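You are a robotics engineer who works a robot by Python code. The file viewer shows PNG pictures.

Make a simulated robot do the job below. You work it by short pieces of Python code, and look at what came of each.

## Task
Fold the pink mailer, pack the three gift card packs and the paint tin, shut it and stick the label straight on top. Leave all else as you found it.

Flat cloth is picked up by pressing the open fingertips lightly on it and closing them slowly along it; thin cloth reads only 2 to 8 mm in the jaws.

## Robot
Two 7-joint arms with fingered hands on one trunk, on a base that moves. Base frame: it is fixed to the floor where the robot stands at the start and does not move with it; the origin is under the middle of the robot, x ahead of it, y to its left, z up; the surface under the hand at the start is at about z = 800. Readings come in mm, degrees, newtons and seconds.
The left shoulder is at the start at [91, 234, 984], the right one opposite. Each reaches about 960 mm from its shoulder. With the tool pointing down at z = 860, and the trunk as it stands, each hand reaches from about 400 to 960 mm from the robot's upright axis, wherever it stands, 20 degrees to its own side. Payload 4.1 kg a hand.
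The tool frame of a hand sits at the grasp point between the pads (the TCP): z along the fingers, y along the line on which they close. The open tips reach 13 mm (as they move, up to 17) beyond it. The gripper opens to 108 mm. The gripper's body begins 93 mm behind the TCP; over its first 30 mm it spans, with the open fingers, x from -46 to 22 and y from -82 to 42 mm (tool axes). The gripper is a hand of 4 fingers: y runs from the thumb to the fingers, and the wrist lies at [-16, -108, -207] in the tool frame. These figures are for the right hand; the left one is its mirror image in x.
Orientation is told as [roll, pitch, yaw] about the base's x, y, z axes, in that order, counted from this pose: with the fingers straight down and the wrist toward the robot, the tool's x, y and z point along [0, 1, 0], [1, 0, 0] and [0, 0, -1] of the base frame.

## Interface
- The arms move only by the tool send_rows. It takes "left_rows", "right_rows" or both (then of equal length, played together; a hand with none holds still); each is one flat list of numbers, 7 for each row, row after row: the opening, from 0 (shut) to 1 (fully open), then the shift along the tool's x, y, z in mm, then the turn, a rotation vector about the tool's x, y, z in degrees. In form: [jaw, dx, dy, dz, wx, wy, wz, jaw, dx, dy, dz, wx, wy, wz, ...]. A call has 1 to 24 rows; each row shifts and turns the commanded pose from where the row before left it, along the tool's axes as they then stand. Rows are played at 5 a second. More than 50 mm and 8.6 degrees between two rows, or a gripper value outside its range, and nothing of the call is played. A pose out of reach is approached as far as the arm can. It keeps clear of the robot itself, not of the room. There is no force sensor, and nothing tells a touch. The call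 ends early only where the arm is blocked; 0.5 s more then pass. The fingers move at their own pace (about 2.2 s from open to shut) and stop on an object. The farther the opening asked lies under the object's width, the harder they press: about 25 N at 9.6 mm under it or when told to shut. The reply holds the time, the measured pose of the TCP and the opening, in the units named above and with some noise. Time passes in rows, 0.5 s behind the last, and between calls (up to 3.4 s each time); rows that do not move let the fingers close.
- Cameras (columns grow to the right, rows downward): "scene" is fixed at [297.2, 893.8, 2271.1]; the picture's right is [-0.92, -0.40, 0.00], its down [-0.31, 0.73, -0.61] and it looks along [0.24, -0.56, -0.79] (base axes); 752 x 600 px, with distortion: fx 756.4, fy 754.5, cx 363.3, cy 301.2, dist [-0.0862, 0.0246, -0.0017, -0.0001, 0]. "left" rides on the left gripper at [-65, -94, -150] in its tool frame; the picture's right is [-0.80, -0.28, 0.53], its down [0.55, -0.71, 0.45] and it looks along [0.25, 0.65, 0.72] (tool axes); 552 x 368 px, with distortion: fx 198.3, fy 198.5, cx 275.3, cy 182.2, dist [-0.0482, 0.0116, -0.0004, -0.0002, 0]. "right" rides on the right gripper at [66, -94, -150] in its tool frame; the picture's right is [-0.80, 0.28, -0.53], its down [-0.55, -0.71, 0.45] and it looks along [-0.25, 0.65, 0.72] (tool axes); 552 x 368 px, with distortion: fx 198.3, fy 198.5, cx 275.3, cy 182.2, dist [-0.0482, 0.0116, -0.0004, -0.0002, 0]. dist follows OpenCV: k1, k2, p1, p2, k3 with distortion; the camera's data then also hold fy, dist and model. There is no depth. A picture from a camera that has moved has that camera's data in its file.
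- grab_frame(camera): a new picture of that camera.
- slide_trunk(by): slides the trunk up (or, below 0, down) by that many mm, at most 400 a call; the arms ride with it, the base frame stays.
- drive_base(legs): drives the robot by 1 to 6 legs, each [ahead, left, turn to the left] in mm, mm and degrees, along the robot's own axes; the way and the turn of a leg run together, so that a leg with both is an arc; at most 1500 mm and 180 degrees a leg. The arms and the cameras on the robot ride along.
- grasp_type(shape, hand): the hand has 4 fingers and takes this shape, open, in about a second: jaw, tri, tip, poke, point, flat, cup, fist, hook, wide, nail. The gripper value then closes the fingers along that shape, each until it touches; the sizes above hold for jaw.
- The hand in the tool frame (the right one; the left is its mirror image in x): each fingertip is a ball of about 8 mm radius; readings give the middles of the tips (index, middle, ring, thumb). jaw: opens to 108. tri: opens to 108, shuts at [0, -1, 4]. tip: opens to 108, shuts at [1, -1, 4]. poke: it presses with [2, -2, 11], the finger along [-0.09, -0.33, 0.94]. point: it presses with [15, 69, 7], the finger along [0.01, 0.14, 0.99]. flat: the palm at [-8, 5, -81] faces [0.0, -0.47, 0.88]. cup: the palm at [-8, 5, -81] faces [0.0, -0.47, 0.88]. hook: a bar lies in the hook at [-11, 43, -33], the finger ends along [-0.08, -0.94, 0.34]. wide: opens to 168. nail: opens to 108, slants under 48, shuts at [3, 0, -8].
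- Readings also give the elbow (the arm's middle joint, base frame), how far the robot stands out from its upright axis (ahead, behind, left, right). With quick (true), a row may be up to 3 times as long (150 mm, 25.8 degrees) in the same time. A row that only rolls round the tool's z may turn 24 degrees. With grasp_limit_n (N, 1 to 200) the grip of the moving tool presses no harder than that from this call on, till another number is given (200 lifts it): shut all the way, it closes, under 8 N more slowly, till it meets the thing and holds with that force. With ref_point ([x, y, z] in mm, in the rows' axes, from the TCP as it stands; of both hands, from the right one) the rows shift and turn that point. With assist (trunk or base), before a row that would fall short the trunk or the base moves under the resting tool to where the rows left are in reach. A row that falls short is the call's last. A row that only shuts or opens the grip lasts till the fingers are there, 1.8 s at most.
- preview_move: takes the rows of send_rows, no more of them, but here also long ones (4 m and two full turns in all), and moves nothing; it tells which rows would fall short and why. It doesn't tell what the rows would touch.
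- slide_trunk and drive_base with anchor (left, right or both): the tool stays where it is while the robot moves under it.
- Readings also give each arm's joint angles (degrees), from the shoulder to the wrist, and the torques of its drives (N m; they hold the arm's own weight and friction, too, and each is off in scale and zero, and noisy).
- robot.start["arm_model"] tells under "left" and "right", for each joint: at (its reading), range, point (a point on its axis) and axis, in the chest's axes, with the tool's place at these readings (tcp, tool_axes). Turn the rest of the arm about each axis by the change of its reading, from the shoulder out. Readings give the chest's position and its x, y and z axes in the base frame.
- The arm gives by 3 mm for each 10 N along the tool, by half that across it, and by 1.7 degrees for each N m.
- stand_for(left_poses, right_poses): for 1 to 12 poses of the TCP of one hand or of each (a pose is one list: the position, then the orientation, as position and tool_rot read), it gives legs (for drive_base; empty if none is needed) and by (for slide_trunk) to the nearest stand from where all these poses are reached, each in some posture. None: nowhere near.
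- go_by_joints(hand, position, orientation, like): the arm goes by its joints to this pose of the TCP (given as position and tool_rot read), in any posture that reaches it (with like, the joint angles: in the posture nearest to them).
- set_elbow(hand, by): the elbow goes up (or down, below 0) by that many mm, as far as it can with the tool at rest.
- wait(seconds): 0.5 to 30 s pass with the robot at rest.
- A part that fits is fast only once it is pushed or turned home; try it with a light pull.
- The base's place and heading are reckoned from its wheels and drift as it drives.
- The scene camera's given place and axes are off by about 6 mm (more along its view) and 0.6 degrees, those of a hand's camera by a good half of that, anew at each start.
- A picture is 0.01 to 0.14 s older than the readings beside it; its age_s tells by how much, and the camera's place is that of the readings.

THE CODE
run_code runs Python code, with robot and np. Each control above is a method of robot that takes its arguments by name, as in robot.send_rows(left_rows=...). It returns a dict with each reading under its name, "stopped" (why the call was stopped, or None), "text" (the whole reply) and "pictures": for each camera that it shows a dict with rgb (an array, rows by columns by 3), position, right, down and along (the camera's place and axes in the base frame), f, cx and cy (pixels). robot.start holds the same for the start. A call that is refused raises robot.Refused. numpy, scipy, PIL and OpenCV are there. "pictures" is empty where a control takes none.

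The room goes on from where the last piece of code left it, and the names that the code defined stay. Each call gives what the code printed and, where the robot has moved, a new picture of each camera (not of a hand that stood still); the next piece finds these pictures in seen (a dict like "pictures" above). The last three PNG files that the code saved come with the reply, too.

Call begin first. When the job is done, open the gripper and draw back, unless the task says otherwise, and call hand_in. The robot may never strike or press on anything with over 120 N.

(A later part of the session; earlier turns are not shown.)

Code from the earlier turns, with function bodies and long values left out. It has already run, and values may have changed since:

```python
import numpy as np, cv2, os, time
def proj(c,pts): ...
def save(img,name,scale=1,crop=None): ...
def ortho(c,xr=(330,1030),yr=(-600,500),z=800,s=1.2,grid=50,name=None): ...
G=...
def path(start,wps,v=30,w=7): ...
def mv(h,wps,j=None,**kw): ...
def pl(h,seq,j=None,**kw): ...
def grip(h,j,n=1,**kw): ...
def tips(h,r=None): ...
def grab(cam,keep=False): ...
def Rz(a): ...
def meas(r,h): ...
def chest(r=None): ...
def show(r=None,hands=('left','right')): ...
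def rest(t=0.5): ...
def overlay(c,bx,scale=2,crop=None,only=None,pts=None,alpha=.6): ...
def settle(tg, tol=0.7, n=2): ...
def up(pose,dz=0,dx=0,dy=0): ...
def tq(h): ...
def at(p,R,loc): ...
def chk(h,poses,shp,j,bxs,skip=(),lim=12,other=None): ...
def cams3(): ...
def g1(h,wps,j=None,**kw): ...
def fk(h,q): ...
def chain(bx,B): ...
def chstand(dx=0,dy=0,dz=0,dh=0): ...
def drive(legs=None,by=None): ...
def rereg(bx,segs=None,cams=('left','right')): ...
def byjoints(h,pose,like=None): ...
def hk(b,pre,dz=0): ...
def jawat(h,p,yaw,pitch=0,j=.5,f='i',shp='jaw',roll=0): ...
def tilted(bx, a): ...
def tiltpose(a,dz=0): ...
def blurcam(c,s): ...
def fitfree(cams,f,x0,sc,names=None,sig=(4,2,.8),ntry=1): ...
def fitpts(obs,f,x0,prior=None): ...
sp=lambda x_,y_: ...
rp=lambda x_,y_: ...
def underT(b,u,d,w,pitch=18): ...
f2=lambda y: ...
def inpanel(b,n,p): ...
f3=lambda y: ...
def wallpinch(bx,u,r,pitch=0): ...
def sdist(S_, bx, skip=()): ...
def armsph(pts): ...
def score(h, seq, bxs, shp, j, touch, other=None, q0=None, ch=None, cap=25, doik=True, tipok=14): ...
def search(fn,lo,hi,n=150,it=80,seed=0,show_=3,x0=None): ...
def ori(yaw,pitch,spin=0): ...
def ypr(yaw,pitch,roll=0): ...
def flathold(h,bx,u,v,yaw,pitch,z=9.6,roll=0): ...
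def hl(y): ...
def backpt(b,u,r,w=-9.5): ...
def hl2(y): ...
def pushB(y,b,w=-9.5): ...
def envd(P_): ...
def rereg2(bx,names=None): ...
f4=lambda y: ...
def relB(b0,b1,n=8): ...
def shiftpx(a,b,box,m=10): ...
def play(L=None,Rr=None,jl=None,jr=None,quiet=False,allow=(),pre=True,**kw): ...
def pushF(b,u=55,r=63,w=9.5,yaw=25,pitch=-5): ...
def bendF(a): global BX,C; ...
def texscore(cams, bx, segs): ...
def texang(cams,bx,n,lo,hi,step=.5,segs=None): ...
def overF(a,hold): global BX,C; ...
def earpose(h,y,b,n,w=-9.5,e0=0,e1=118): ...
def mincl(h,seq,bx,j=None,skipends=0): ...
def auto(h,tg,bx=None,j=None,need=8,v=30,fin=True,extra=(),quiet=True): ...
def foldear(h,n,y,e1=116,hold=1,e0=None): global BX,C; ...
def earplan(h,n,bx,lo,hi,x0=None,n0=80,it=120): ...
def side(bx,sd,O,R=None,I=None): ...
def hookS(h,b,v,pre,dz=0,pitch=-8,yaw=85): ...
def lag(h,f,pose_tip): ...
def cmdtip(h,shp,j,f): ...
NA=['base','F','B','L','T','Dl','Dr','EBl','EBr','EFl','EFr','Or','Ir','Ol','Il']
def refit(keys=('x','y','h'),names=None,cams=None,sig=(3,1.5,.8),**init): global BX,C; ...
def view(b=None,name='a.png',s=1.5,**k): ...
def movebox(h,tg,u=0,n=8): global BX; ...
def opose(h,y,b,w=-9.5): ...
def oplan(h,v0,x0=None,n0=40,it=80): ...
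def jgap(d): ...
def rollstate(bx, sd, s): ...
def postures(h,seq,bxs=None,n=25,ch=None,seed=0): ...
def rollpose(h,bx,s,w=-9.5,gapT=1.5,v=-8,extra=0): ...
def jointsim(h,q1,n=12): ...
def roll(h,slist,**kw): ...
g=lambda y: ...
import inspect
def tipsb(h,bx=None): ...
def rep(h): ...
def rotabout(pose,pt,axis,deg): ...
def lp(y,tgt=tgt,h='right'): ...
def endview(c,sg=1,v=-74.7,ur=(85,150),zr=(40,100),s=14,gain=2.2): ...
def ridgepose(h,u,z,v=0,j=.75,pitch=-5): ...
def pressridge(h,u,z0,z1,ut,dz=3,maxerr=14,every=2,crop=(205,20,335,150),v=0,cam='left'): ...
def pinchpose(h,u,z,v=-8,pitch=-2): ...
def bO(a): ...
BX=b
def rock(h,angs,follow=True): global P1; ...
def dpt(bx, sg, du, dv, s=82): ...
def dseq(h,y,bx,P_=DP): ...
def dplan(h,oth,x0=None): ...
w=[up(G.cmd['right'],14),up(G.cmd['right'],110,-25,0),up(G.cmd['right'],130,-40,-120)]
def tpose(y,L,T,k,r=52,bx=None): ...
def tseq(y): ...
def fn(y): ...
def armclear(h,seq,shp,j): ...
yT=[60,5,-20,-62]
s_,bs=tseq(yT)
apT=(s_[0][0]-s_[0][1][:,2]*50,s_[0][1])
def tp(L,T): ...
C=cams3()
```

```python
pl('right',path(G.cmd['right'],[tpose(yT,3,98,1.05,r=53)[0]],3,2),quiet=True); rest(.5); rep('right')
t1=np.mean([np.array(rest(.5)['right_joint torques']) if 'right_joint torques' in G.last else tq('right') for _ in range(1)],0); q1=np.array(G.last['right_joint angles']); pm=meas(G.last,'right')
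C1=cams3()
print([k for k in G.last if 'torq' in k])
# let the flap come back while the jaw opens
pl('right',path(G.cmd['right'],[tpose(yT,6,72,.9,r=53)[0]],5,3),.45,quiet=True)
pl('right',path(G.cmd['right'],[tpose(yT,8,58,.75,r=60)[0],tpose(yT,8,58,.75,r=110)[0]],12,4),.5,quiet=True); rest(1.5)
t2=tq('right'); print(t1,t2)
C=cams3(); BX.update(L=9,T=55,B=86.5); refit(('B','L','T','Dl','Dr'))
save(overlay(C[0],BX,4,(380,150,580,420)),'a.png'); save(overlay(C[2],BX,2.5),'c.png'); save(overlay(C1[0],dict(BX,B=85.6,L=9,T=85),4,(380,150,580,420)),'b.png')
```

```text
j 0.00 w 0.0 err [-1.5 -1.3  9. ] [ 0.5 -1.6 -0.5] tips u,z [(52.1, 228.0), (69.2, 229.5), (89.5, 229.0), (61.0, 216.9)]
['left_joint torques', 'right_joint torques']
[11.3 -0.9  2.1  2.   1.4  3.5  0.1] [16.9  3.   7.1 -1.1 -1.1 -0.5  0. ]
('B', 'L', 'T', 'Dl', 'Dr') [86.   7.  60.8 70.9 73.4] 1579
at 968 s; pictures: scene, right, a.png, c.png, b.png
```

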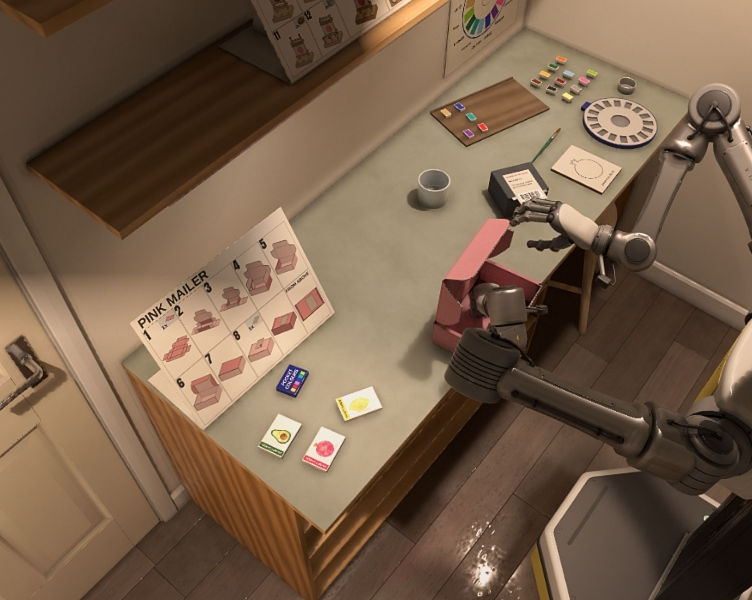

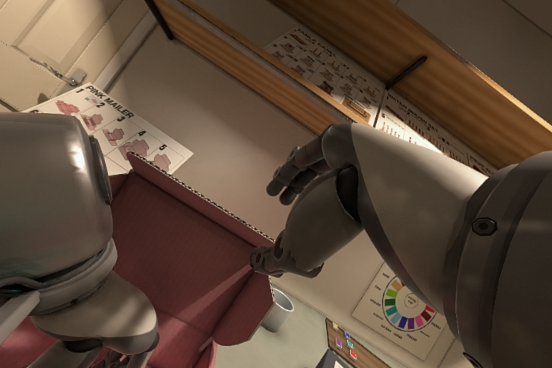

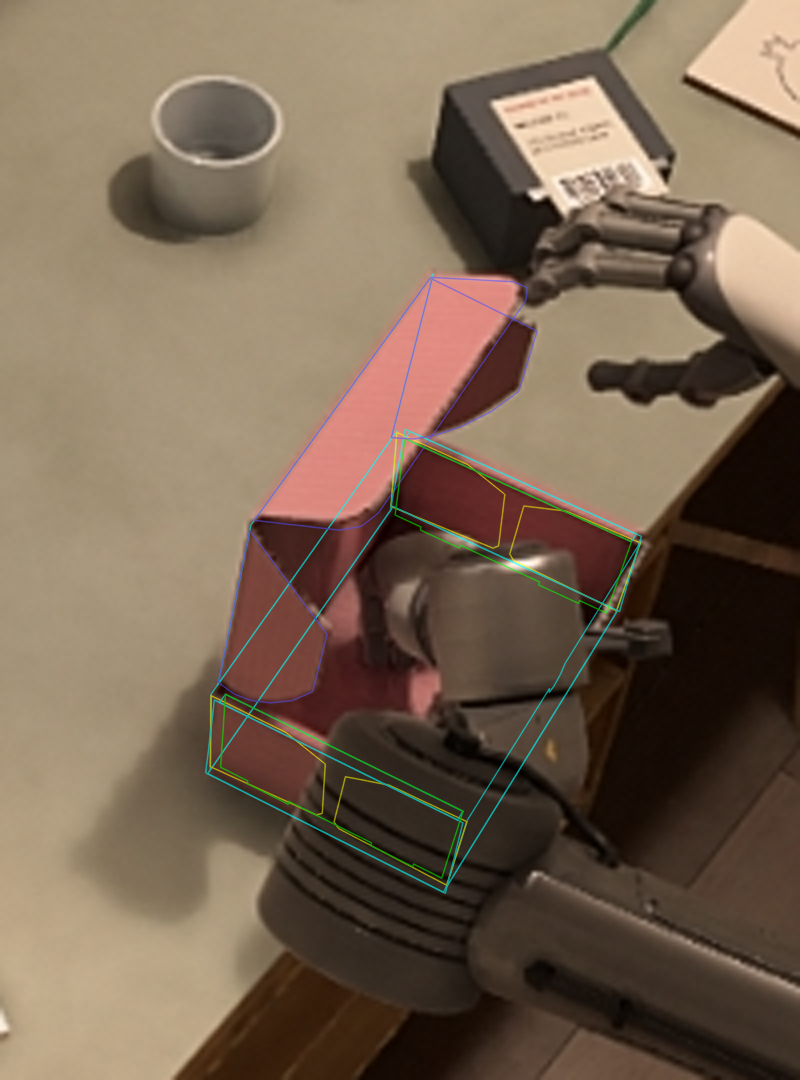

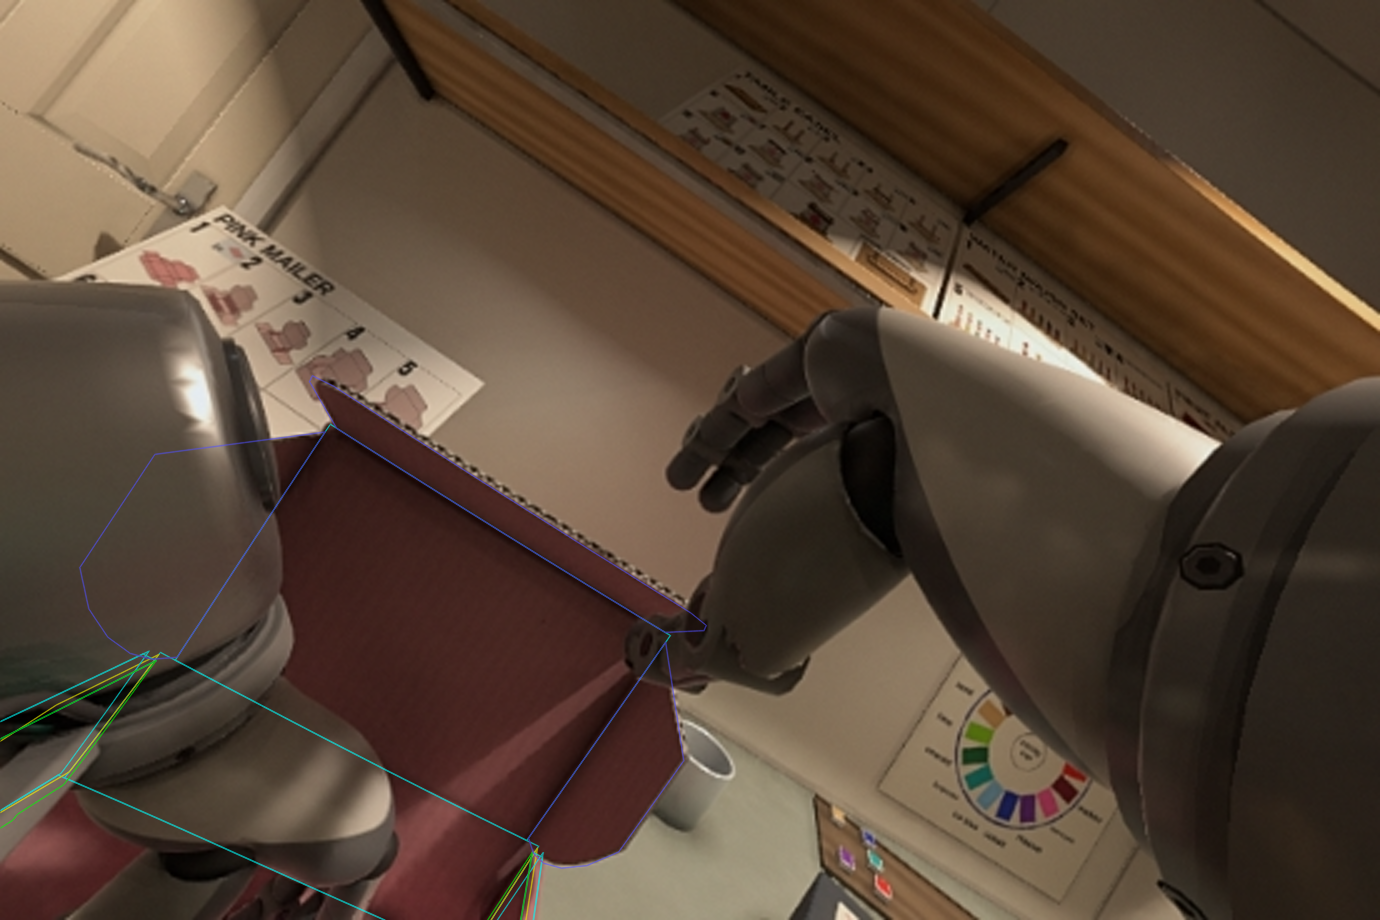

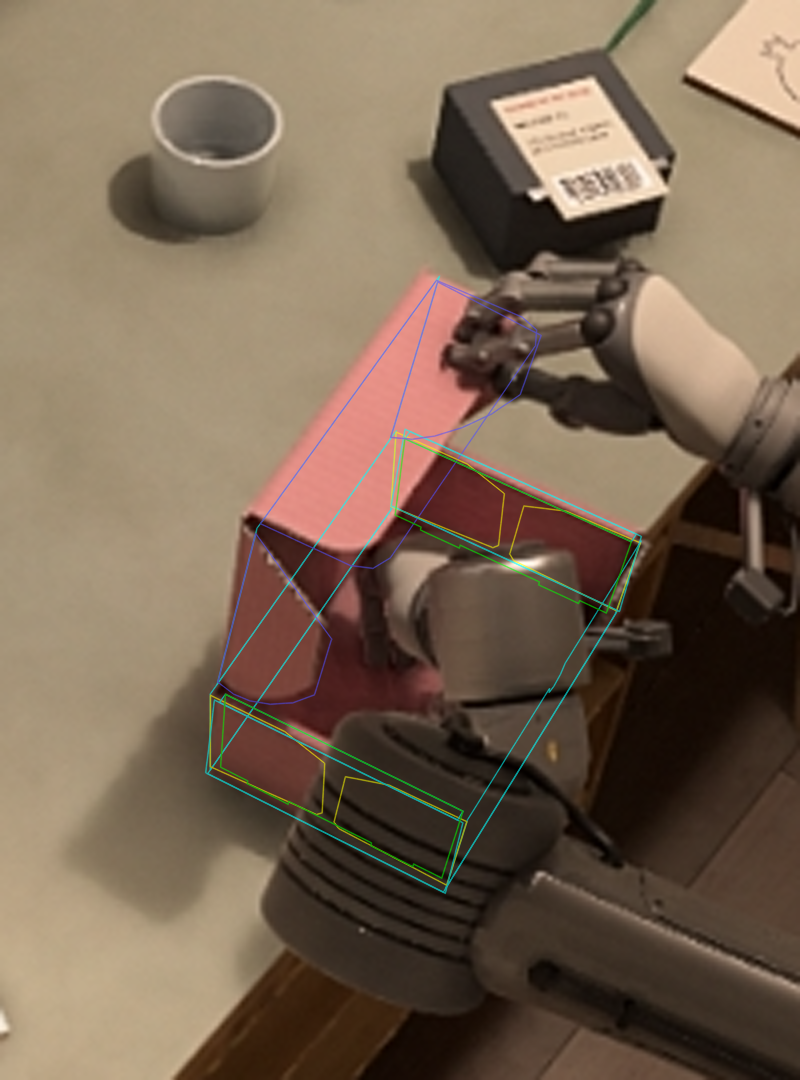

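```python
BX.update(T=59,Dl=73,Dr=74,B=86.5,L=7)
g1('right',[up(G.cmd['right'],0,-30,-60),(np.array([40,-230,200.]),ypr(25,-30))],quiet=True)
w=[up(G.cmd['left'],14),up(G.cmd['left'],60,-10,0),up(G.cmd['left'],112,-45,0)]
print(chk('left',path(G.cmd['left'],w,10)[2:],'jaw',.3,BX,('base','table')))
mv('left',w,v=20)
movebox('left',dict(x=112,y=0,h=0),u=-35,n=12)
refit(('x','y','h','L','T'))
save(overlay(C[0],BX,4,(350,150,560,420)),'a.png'); save(overlay(C[1],BX,2.5),'b.png'); print(BX)
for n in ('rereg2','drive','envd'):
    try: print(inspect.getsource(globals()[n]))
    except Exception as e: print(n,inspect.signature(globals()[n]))
print(NA)
```

```text
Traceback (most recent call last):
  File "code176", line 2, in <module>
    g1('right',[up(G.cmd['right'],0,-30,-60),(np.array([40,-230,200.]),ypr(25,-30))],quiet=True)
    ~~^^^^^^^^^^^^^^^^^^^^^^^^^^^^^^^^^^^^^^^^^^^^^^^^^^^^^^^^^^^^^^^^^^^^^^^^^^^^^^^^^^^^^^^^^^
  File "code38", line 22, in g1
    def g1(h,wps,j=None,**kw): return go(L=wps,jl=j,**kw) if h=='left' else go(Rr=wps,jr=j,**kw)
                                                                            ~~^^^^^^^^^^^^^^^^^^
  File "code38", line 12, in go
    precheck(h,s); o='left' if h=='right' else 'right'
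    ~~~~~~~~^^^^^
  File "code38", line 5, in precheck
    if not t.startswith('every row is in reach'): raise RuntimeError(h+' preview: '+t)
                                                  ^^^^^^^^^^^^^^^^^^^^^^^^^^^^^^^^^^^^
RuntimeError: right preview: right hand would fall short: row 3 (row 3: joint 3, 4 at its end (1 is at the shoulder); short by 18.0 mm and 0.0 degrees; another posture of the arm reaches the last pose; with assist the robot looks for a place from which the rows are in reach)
at 968 s; pictures: scene
```

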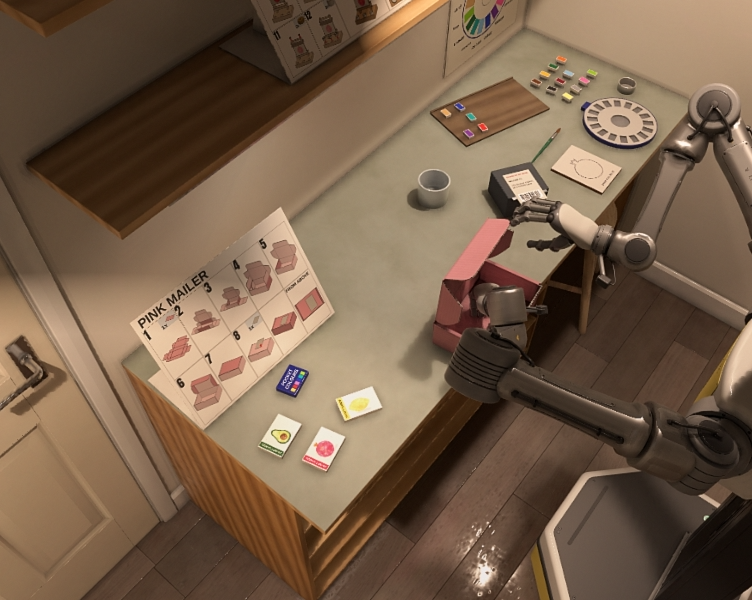

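```python
p_,R_=G.cmd['right']
g1('right',[(p_+[0,-90,0],ypr(35,-45)),(np.array([70,-250,220.]),ypr(50,-30))])
w=[up(G.cmd['left'],14),up(G.cmd['left'],60,-10,0),up(G.cmd['left'],112,-45,0)]
print(chk('left',path(G.cmd['left'],w,10)[2:],'jaw',.3,BX,('base','table')))
mv('left',w,v=20)
movebox('left',dict(x=112,y=0,h=0),u=-35,n=12)
refit(('x','y','h','L','T'))
save(overlay(C[0],BX,4,(350,150,560,420)),'a.png'); save(overlay(C[1],BX,2.5),'b.png'); print(BX)
print(NA)
```

```text
R p [  69.4 -252.5  219.8] rpy [  0.  -30.4  49.8] w 52.8 jaw err [0. 0. 0.] [0. 0. 0.] q [ 54  83 -57 102 -44  23 130]
{}
L p [ -8.2  -8.  119.8] rpy [ -0.2  -0.2 -40.7] w 32.3 jaw err [-1.   0.2  1.1] [-0.3 -0.  -0.1] q [ 112   49 -120  126   41  -32   90]
L p [35.5 36.  32.2] rpy [-0.1 -0.1 -0.2] w 0.2 jaw err [ 1.4 -1.4 -1.1] [-0.1  0.4 -0.4] q [ 102   41 -121  120   40  -58  124]
('x', 'y', 'h') [116.5   5.5   5.3] 2519
('x', 'y', 'h', 'L', 'T') [115.    5.    5.4   5.3  63. ] 2625
{'x': 114.98041734819599, 'y': 4.997972645753421, 'h': 5.418884915145, 'F': 88, 'B': 86.5, 'L': 5.333541873169588, 'T': 63.02908352976788, 'EBr': 90, 'EFr': 90, 'EBl': 90, 'EFl': 90, 'Or': 90, 'Rr': 90, 'Ir': 90, 'Ol': 90, 'Rl': 90, 'Il': 90, 'Dl': 73, 'Dr': 74}
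['base', 'F', 'B', 'L', 'T', 'Dl', 'Dr', 'EBl', 'EBr', 'EFl', 'EFr', 'Or', 'Ir', 'Ol', 'Il']
at 987 s; pictures: scene, right, left, a.png, b.png
```

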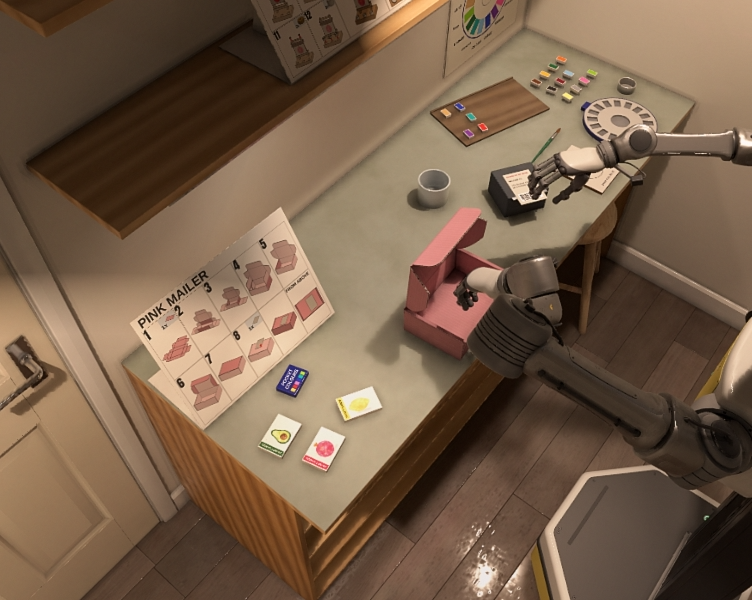

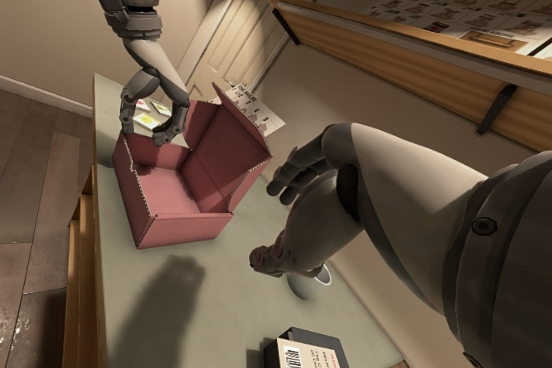

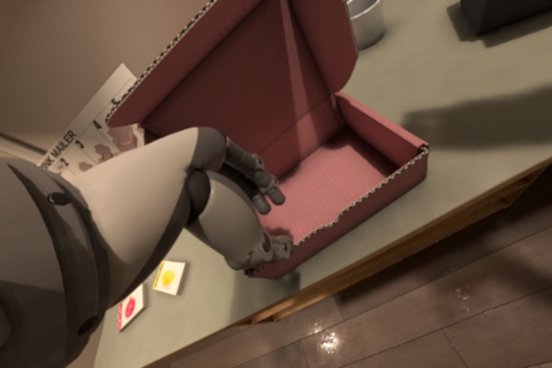

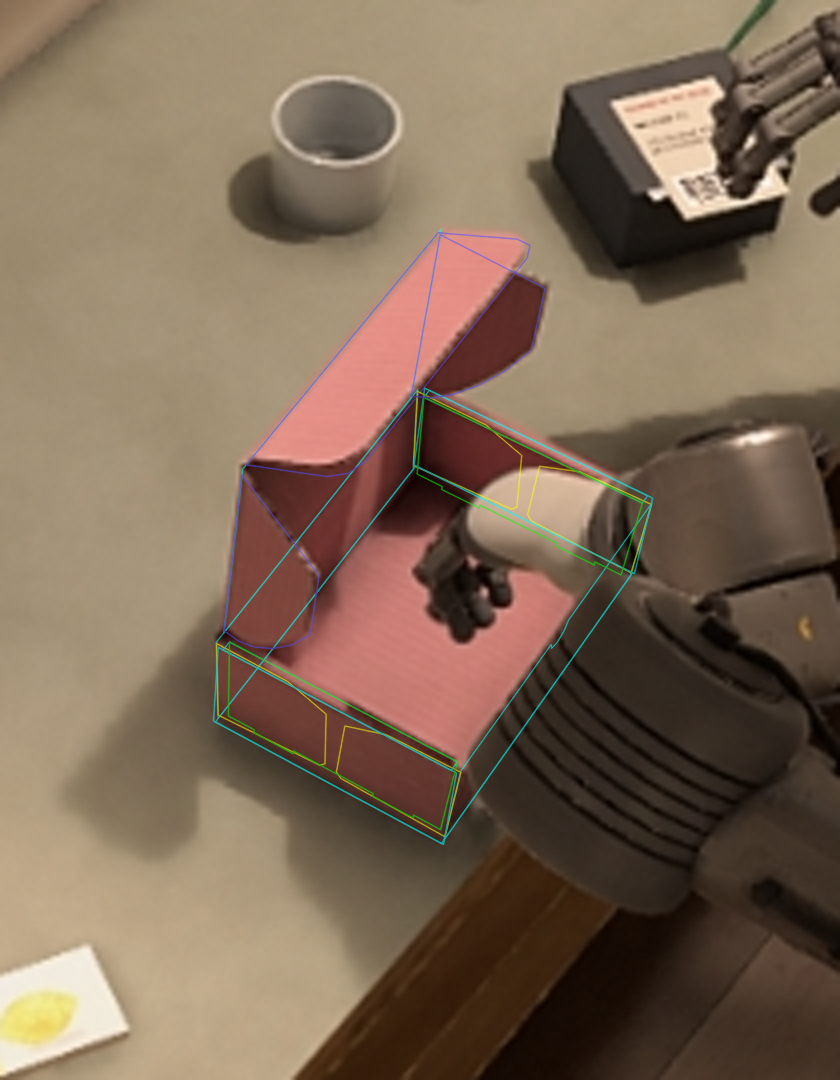

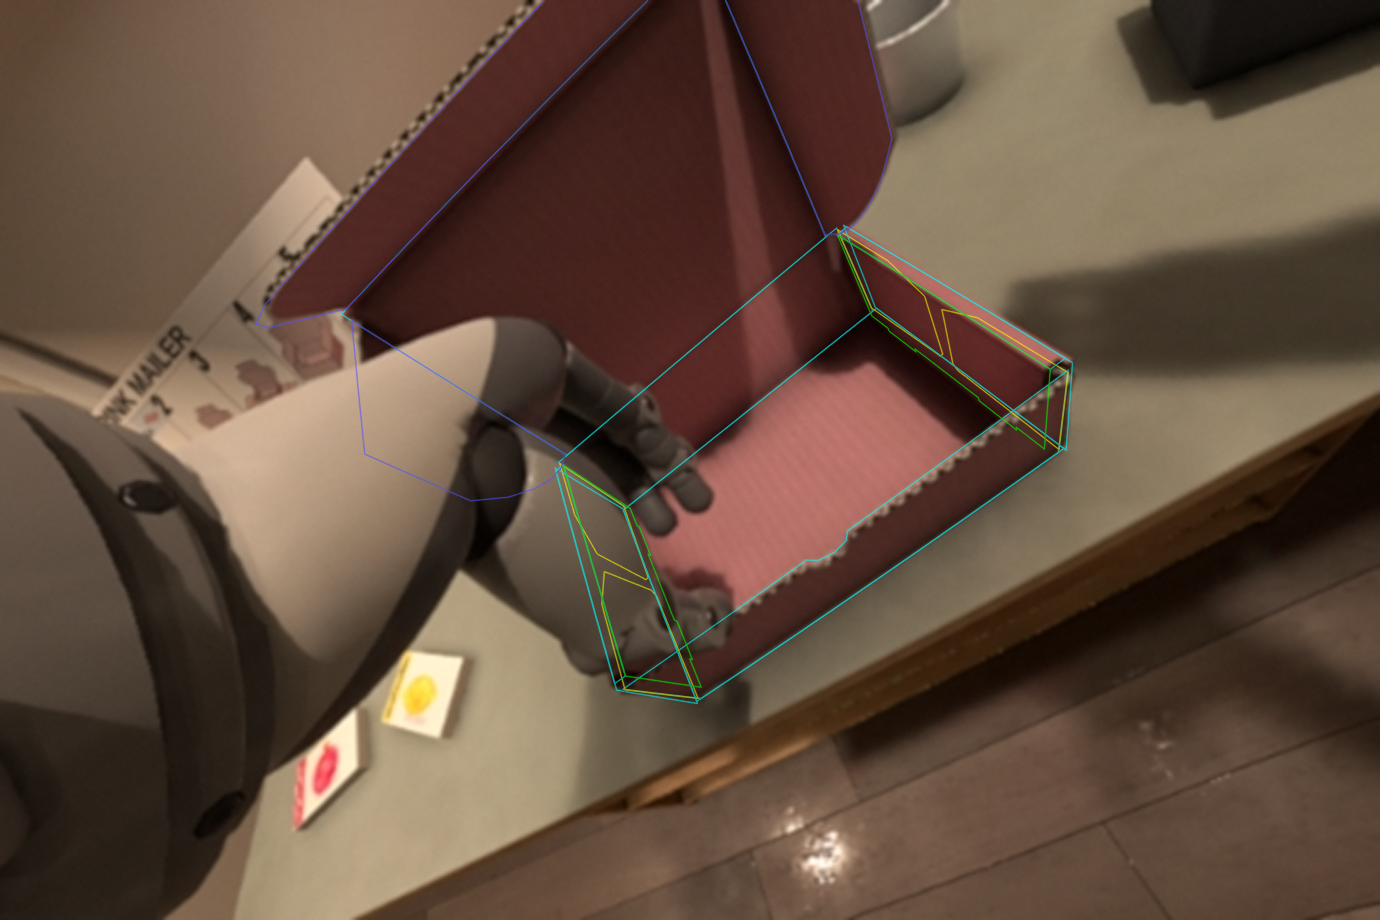

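```python
BX.update(T=60,L=6)
auto('left',(np.array([20,270,190.]),ypr(-15,-10)),j=.8,quiet=False)
auto('right',(np.array([20,-370,230.]),ypr(40,-25)),j=.5,quiet=False)
print(chest()[0],np.degrees(np.arctan2(chest()[1][1,0],chest()[1][0,0])))
drive([[130,80,0]])
show()
C=cams3(); save(overlay(C[1],BX,2.5),'b.png'); save(overlay(C[2],BX,2.5),'c.png')
```

```text
L p [ 22.1 270.2 189.9] rpy [  0.5  -9.9 -15.2] w 89.8 jaw err [0. 0. 0.] [0. 0. 0.] q [ 113   88 -125  133   39  -35   81]
R p [  19.6 -370.1  230.2] rpy [ -0.3 -25.1  39.9] w 52.8 jaw err [0. 0. 0.] [0. 0. 0.] q [ 39 101 -49 108 -31  23 122]
[-570.9  -17.6  317.7] 0.8033473310990769
None [-0.8, 34.9, -15.8]
chest [-445.5   64.5  318.1] 0.8505692972489608
L p [146.9 352.5 189.9] rpy [  0.5  -9.9 -15.1] w 89.8 jaw err [0. 0. 0.] [0. 0. 0.] q [ 113   88 -125  133   40  -35   81]
R p [ 145.4 -286.5  229.4] rpy [ -0.3 -25.1  39.9] w 52.8 jaw err [0. 0. 0.] [0. 0. 0.] q [ 39 101 -49 108 -31  23 122]
at 996 s; pictures: scene, right, left, b.png, c.png
```

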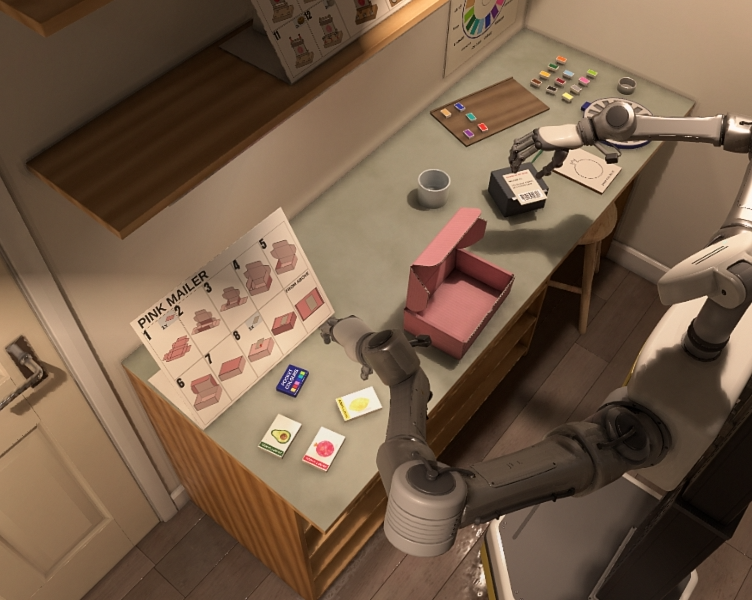

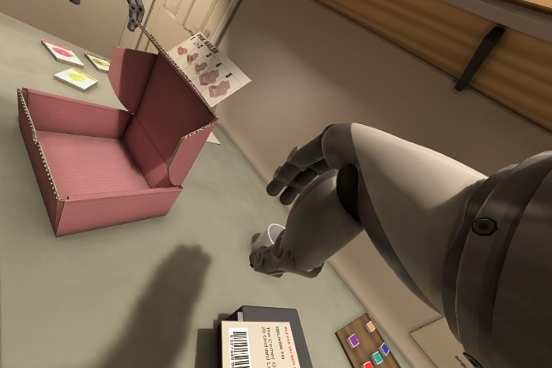

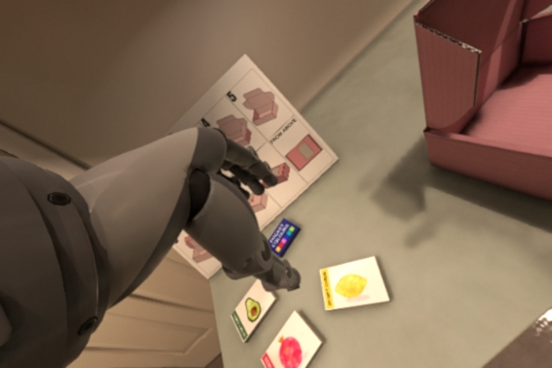

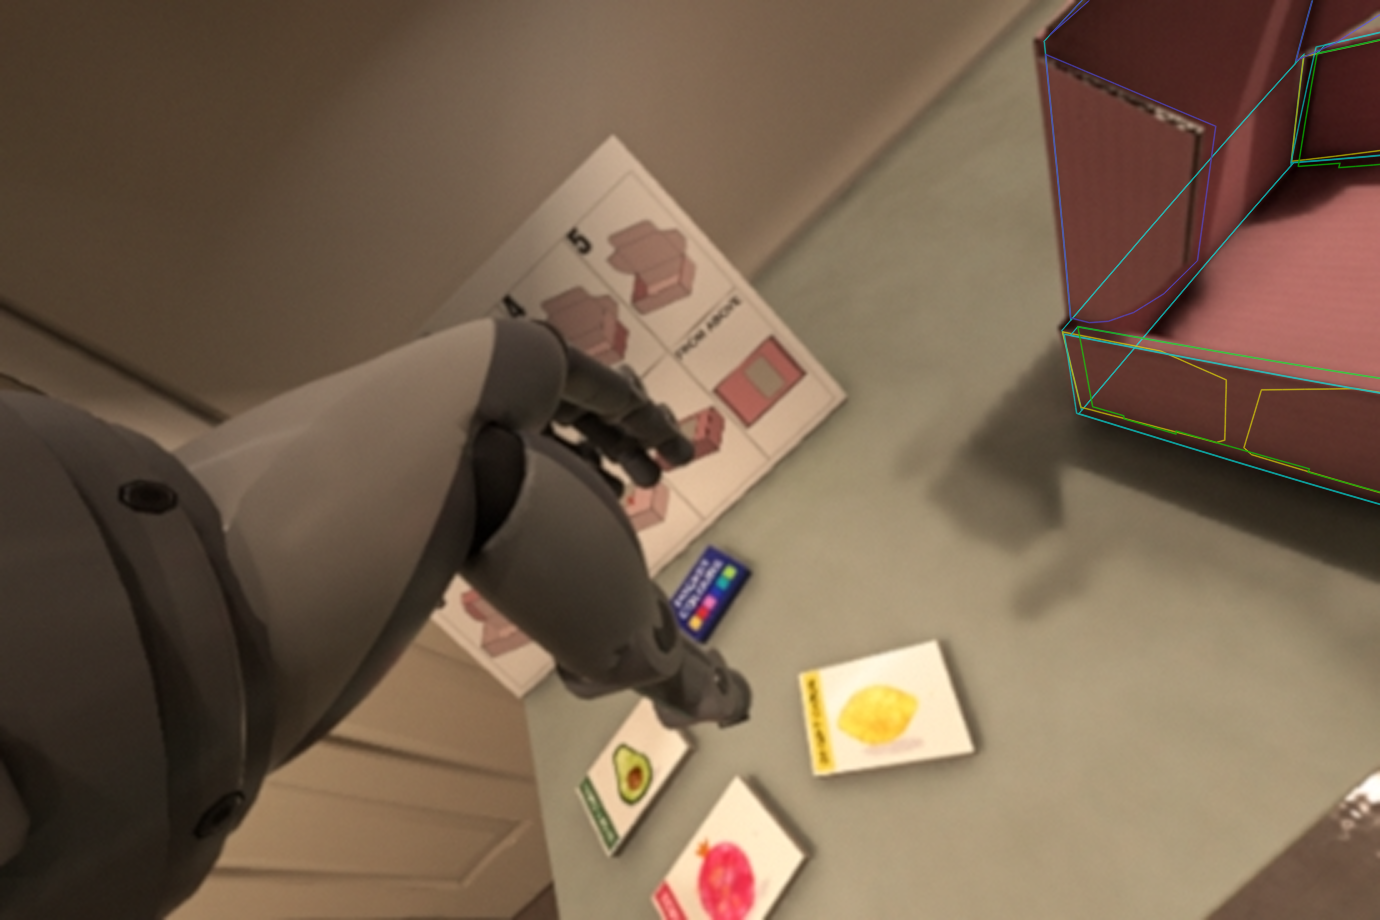

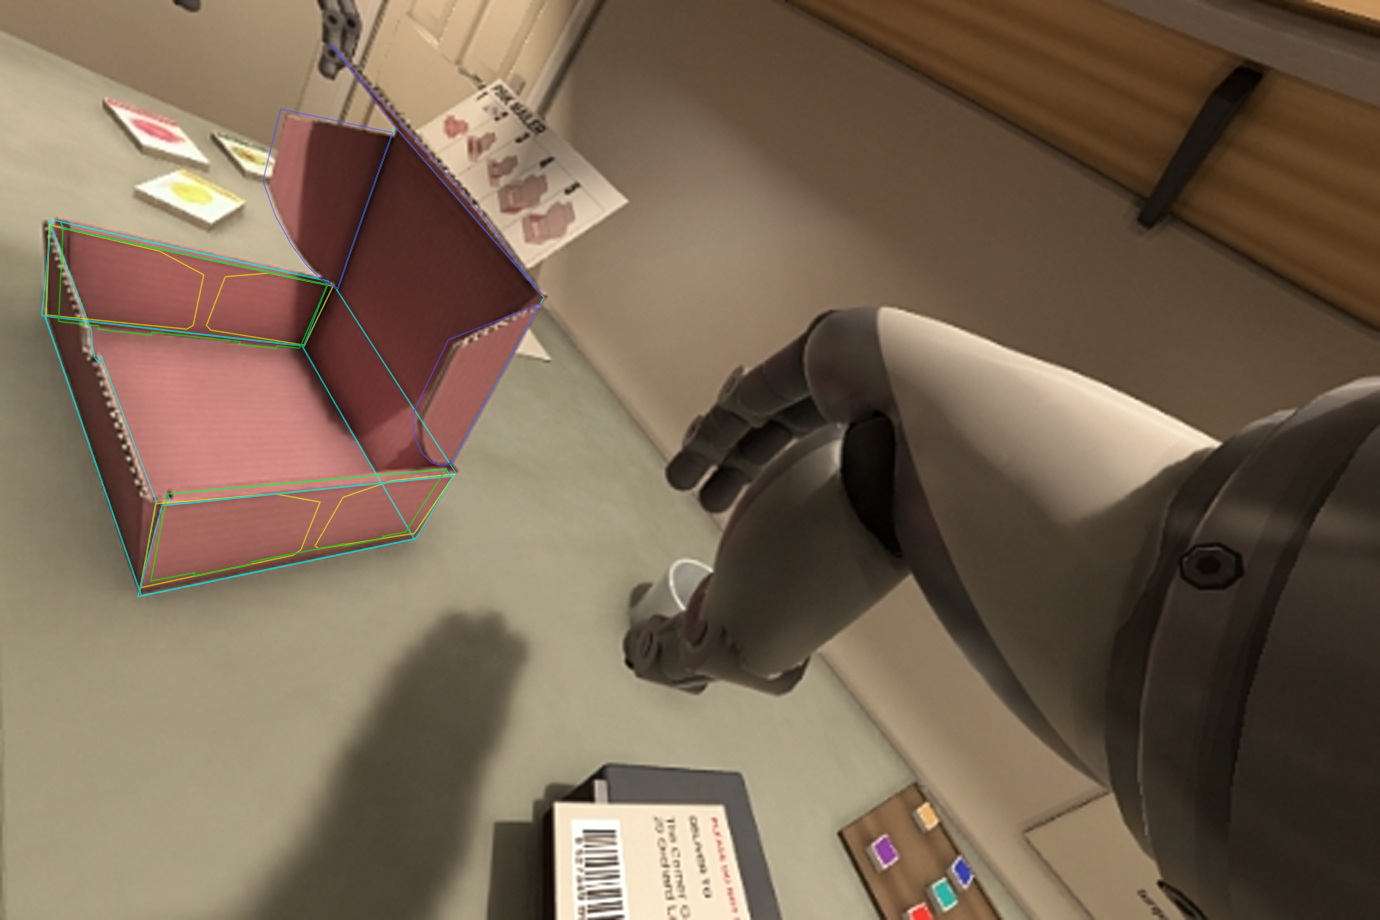

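```python
cA=C[1]
g1('left',(np.array([200,545,150.]),ypr(-5,0)),j=.8)
cB=grab('left'); cS=grab('scene')
o1=ortho(cB,(60,360),(260,600),11,2.4,20); o2=ortho(cA,(60,360),(260,600),11,2.4,20); o3=ortho(cS,(60,360),(260,600),11,2.4,20)
save(o1,'a.png'); save(o2,'b.png'); save(o3,'c.png')
```

```text
L p [200.  544.9 150.3] rpy [ 0.   0.  -5.1] w 89.8 jaw err [0. 0. 0.] [0. 0. 0.] q [ 106   90 -122  108   80  -31   40]
at 1000 s; pictures: scene, left, a.png, b.png, c.png
```

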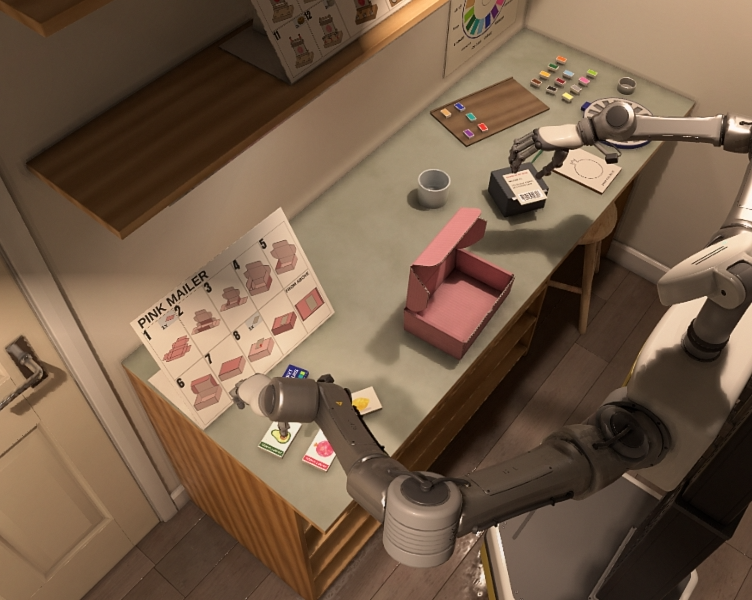

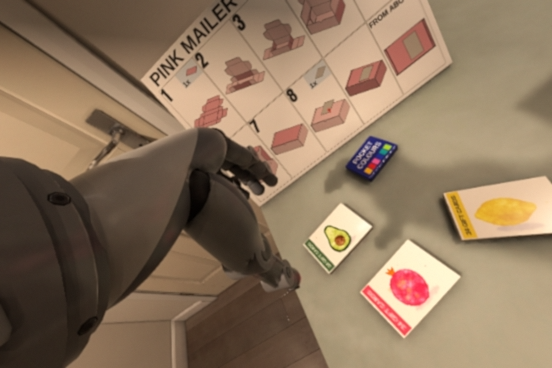

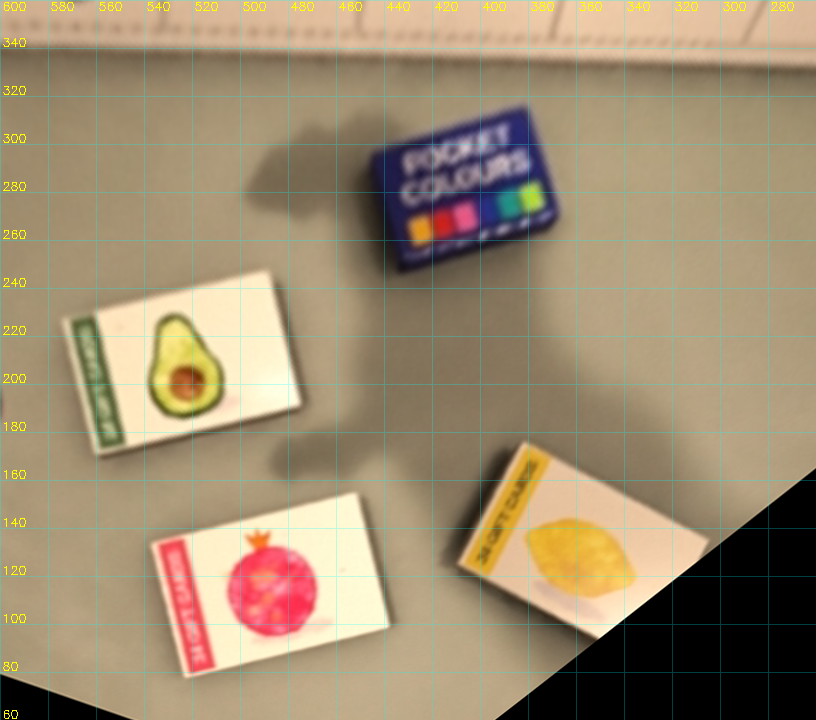

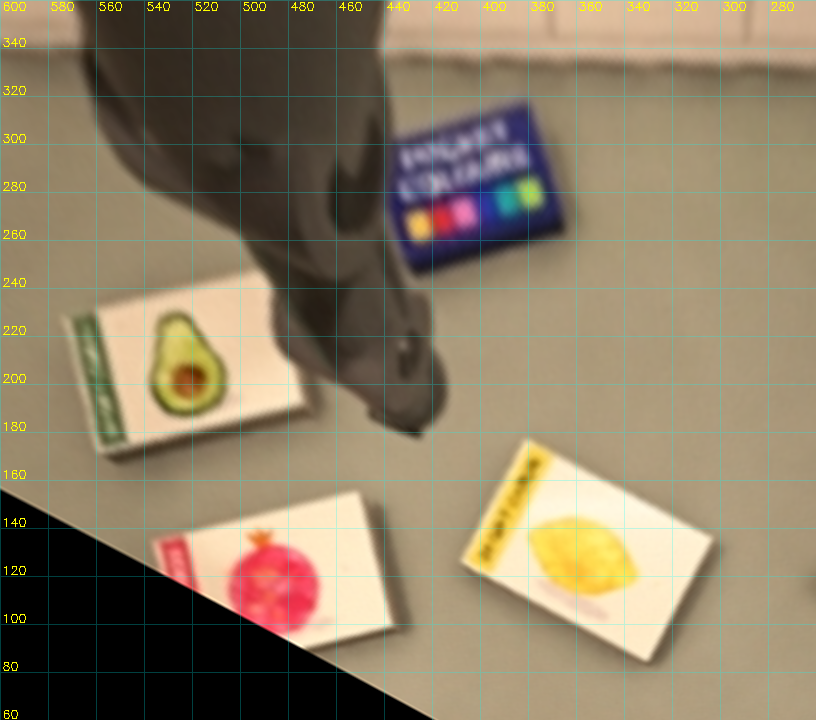

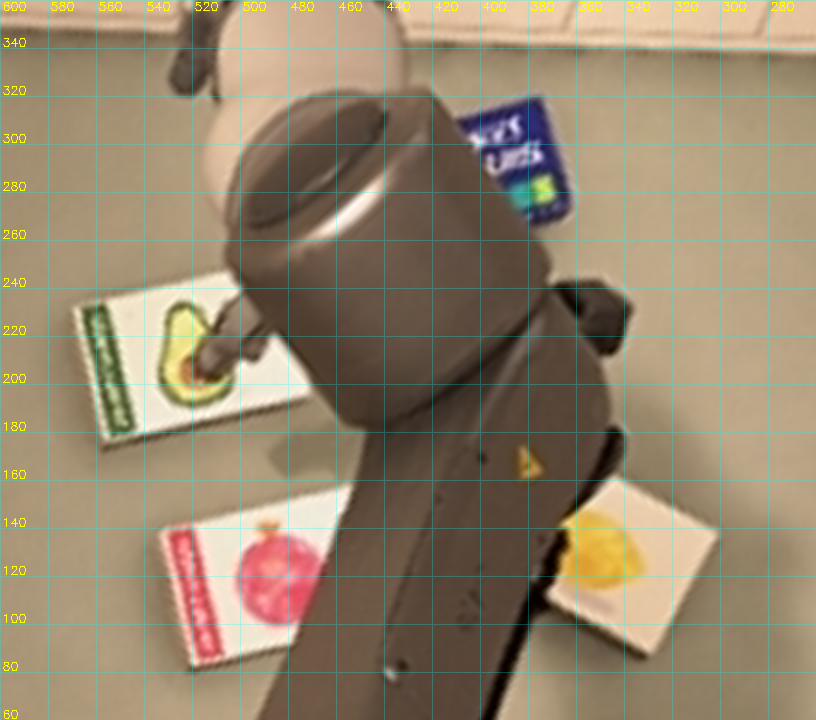

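```python
IT={'lemon':(130.3,356,-28.5,58.5),'pom':(116.3,487,14,58.5),'avo':(209,524,13.8,58.5),'tin':(283.5,405.5,16.5,48)}
G.packed=True
def gpose(n,z=11):
    x,y,a,w=IT[n]; return at(np.array([x,y,z]),ypr(a,-1.2),np.array([4.,0,0]))
def toitem(n,j=.74):
    g=gpose(n); auto('left',up(g,70),j=j); g1('left',up(g,14),skip=('table',),quiet=True); return g
g=toitem('lemon'); c=grab('left')
def mark(c,pts,s=2.5,col=(0,255,0)):
    im=cv2.resize(c['rgb'],None,fx=s,fy=s,interpolation=cv2.INTER_CUBIC); q=((proj(c,pts)+.5)*s).astype(np.int32); cv2.polylines(im,[q],True,col,1); return im
def rect(n,z=11,L=88):
    x,y,a,w=IT[n]; L=68 if n=='tin' else L
    return [np.array([x,y,z])+Rz(a)@np.array([i*w/2,k*L/2,0]) for i,k in ((1,1),(1,-1),(-1,-1),(-1,1))]
save(mark(c,rect('lemon')),'a.png'); print(tips('left').round(1))
```

```text
[[167.9 323.1  22. ]
 [177.  339.3  21.8]
 [186.7 354.8  26.5]
 [ 91.2 380.7  21.2]]
at 1006 s; pictures: scene, left, a.png
```

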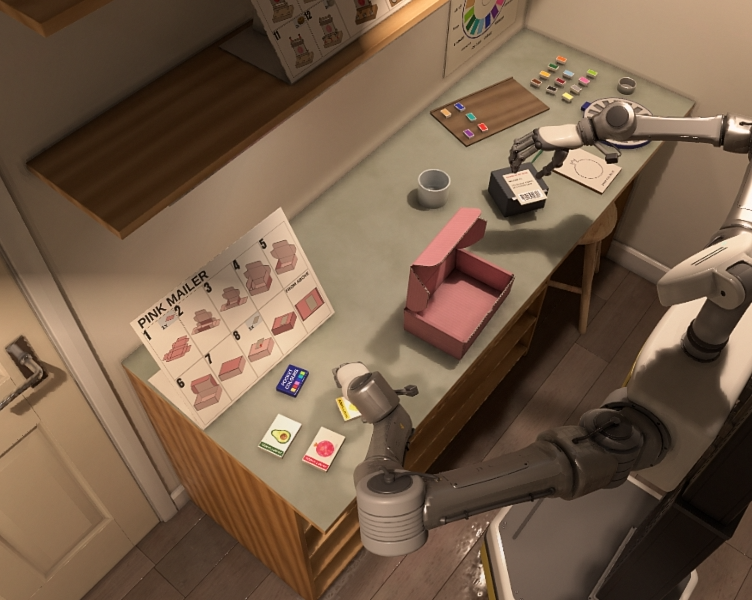

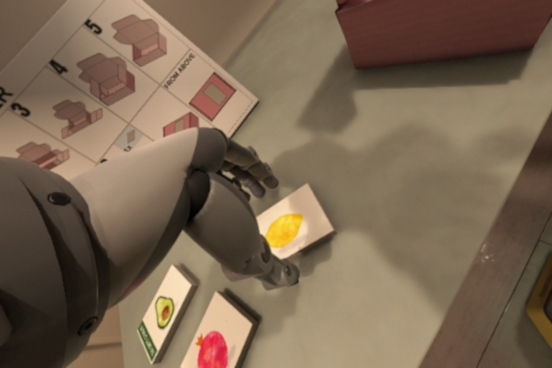

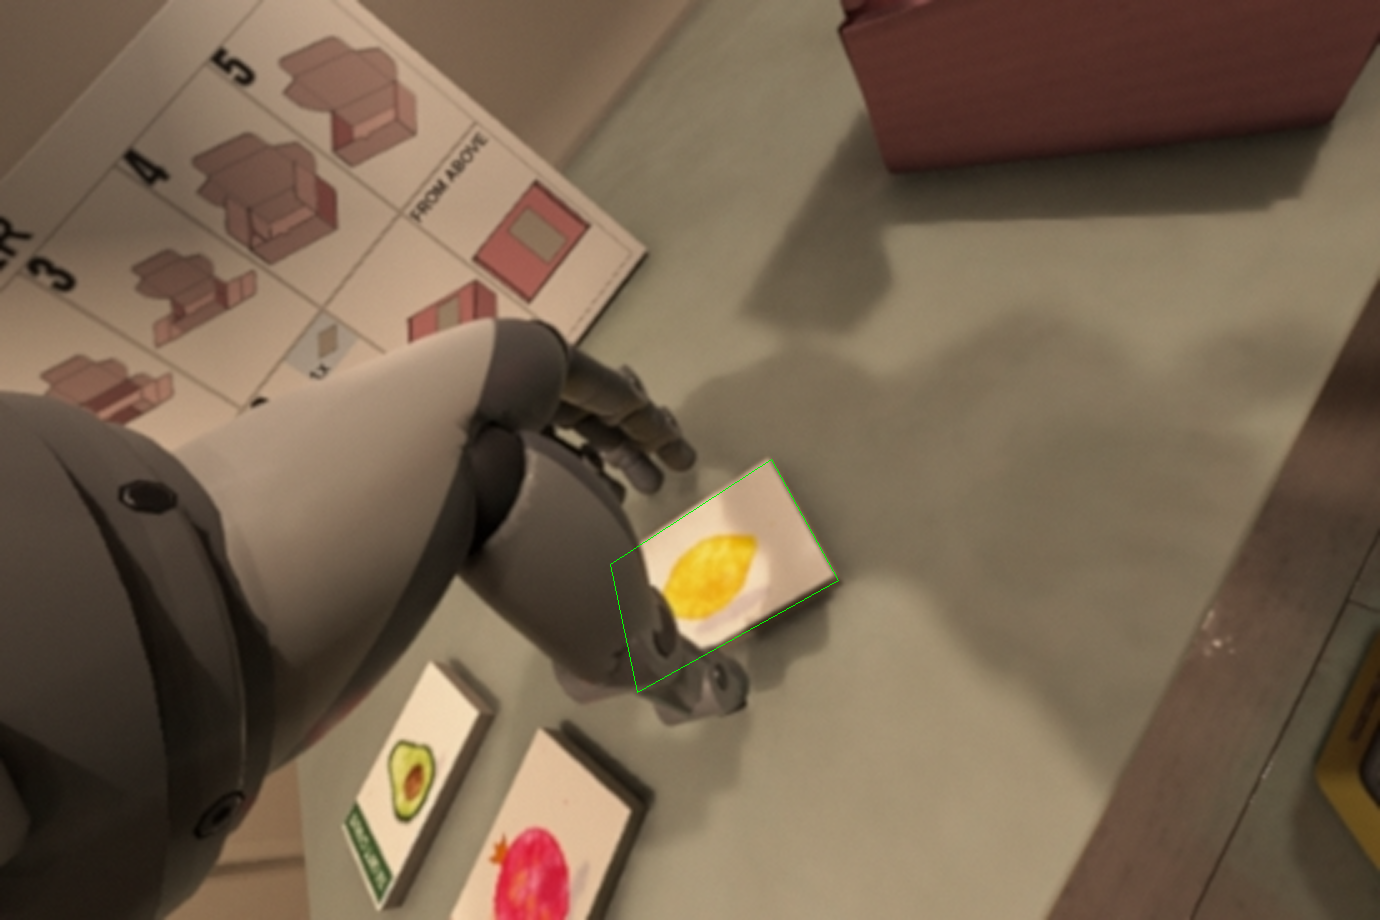

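```python
def take(g,j=0.3,N=10):
    pl('left',path(G.cmd['left'],[up(g,-.5)],5,5),quiet=True); settle({'left':up(g,-.5)}) if False else rest(.5)
    print('down',tips('left')[:,2].round(1),(meas(G.last,'left')[0]-G.cmd['left'][0]).round(1))
    grip('left',j,grasp_limit_n=N,quiet=True); rest(.5); print('w',G.last['left_gripper_width'],G.last['left_fingertips'])
    pl('left',path(G.cmd['left'],[up(g,12),up(g,40)],7,5),quiet=True); print('w',G.last['left_gripper_width'])
take(g)
c=grab('left'); save(mark(c,[p+[0,0,40] for p in rect('lemon')]),'a.png')
```

```text
down [ 9.9 10.4 14.3  9.5] [ 0.6 -2.4  3.2]
w 52.0 [[-7.5, 28.9, 4.0], [10.2, 28.9, 3.8], [27.7, 28.8, -0.5], [4.0, -41.4, 4.0]]
w 50.0
at 1011 s; pictures: scene, left, a.png
```

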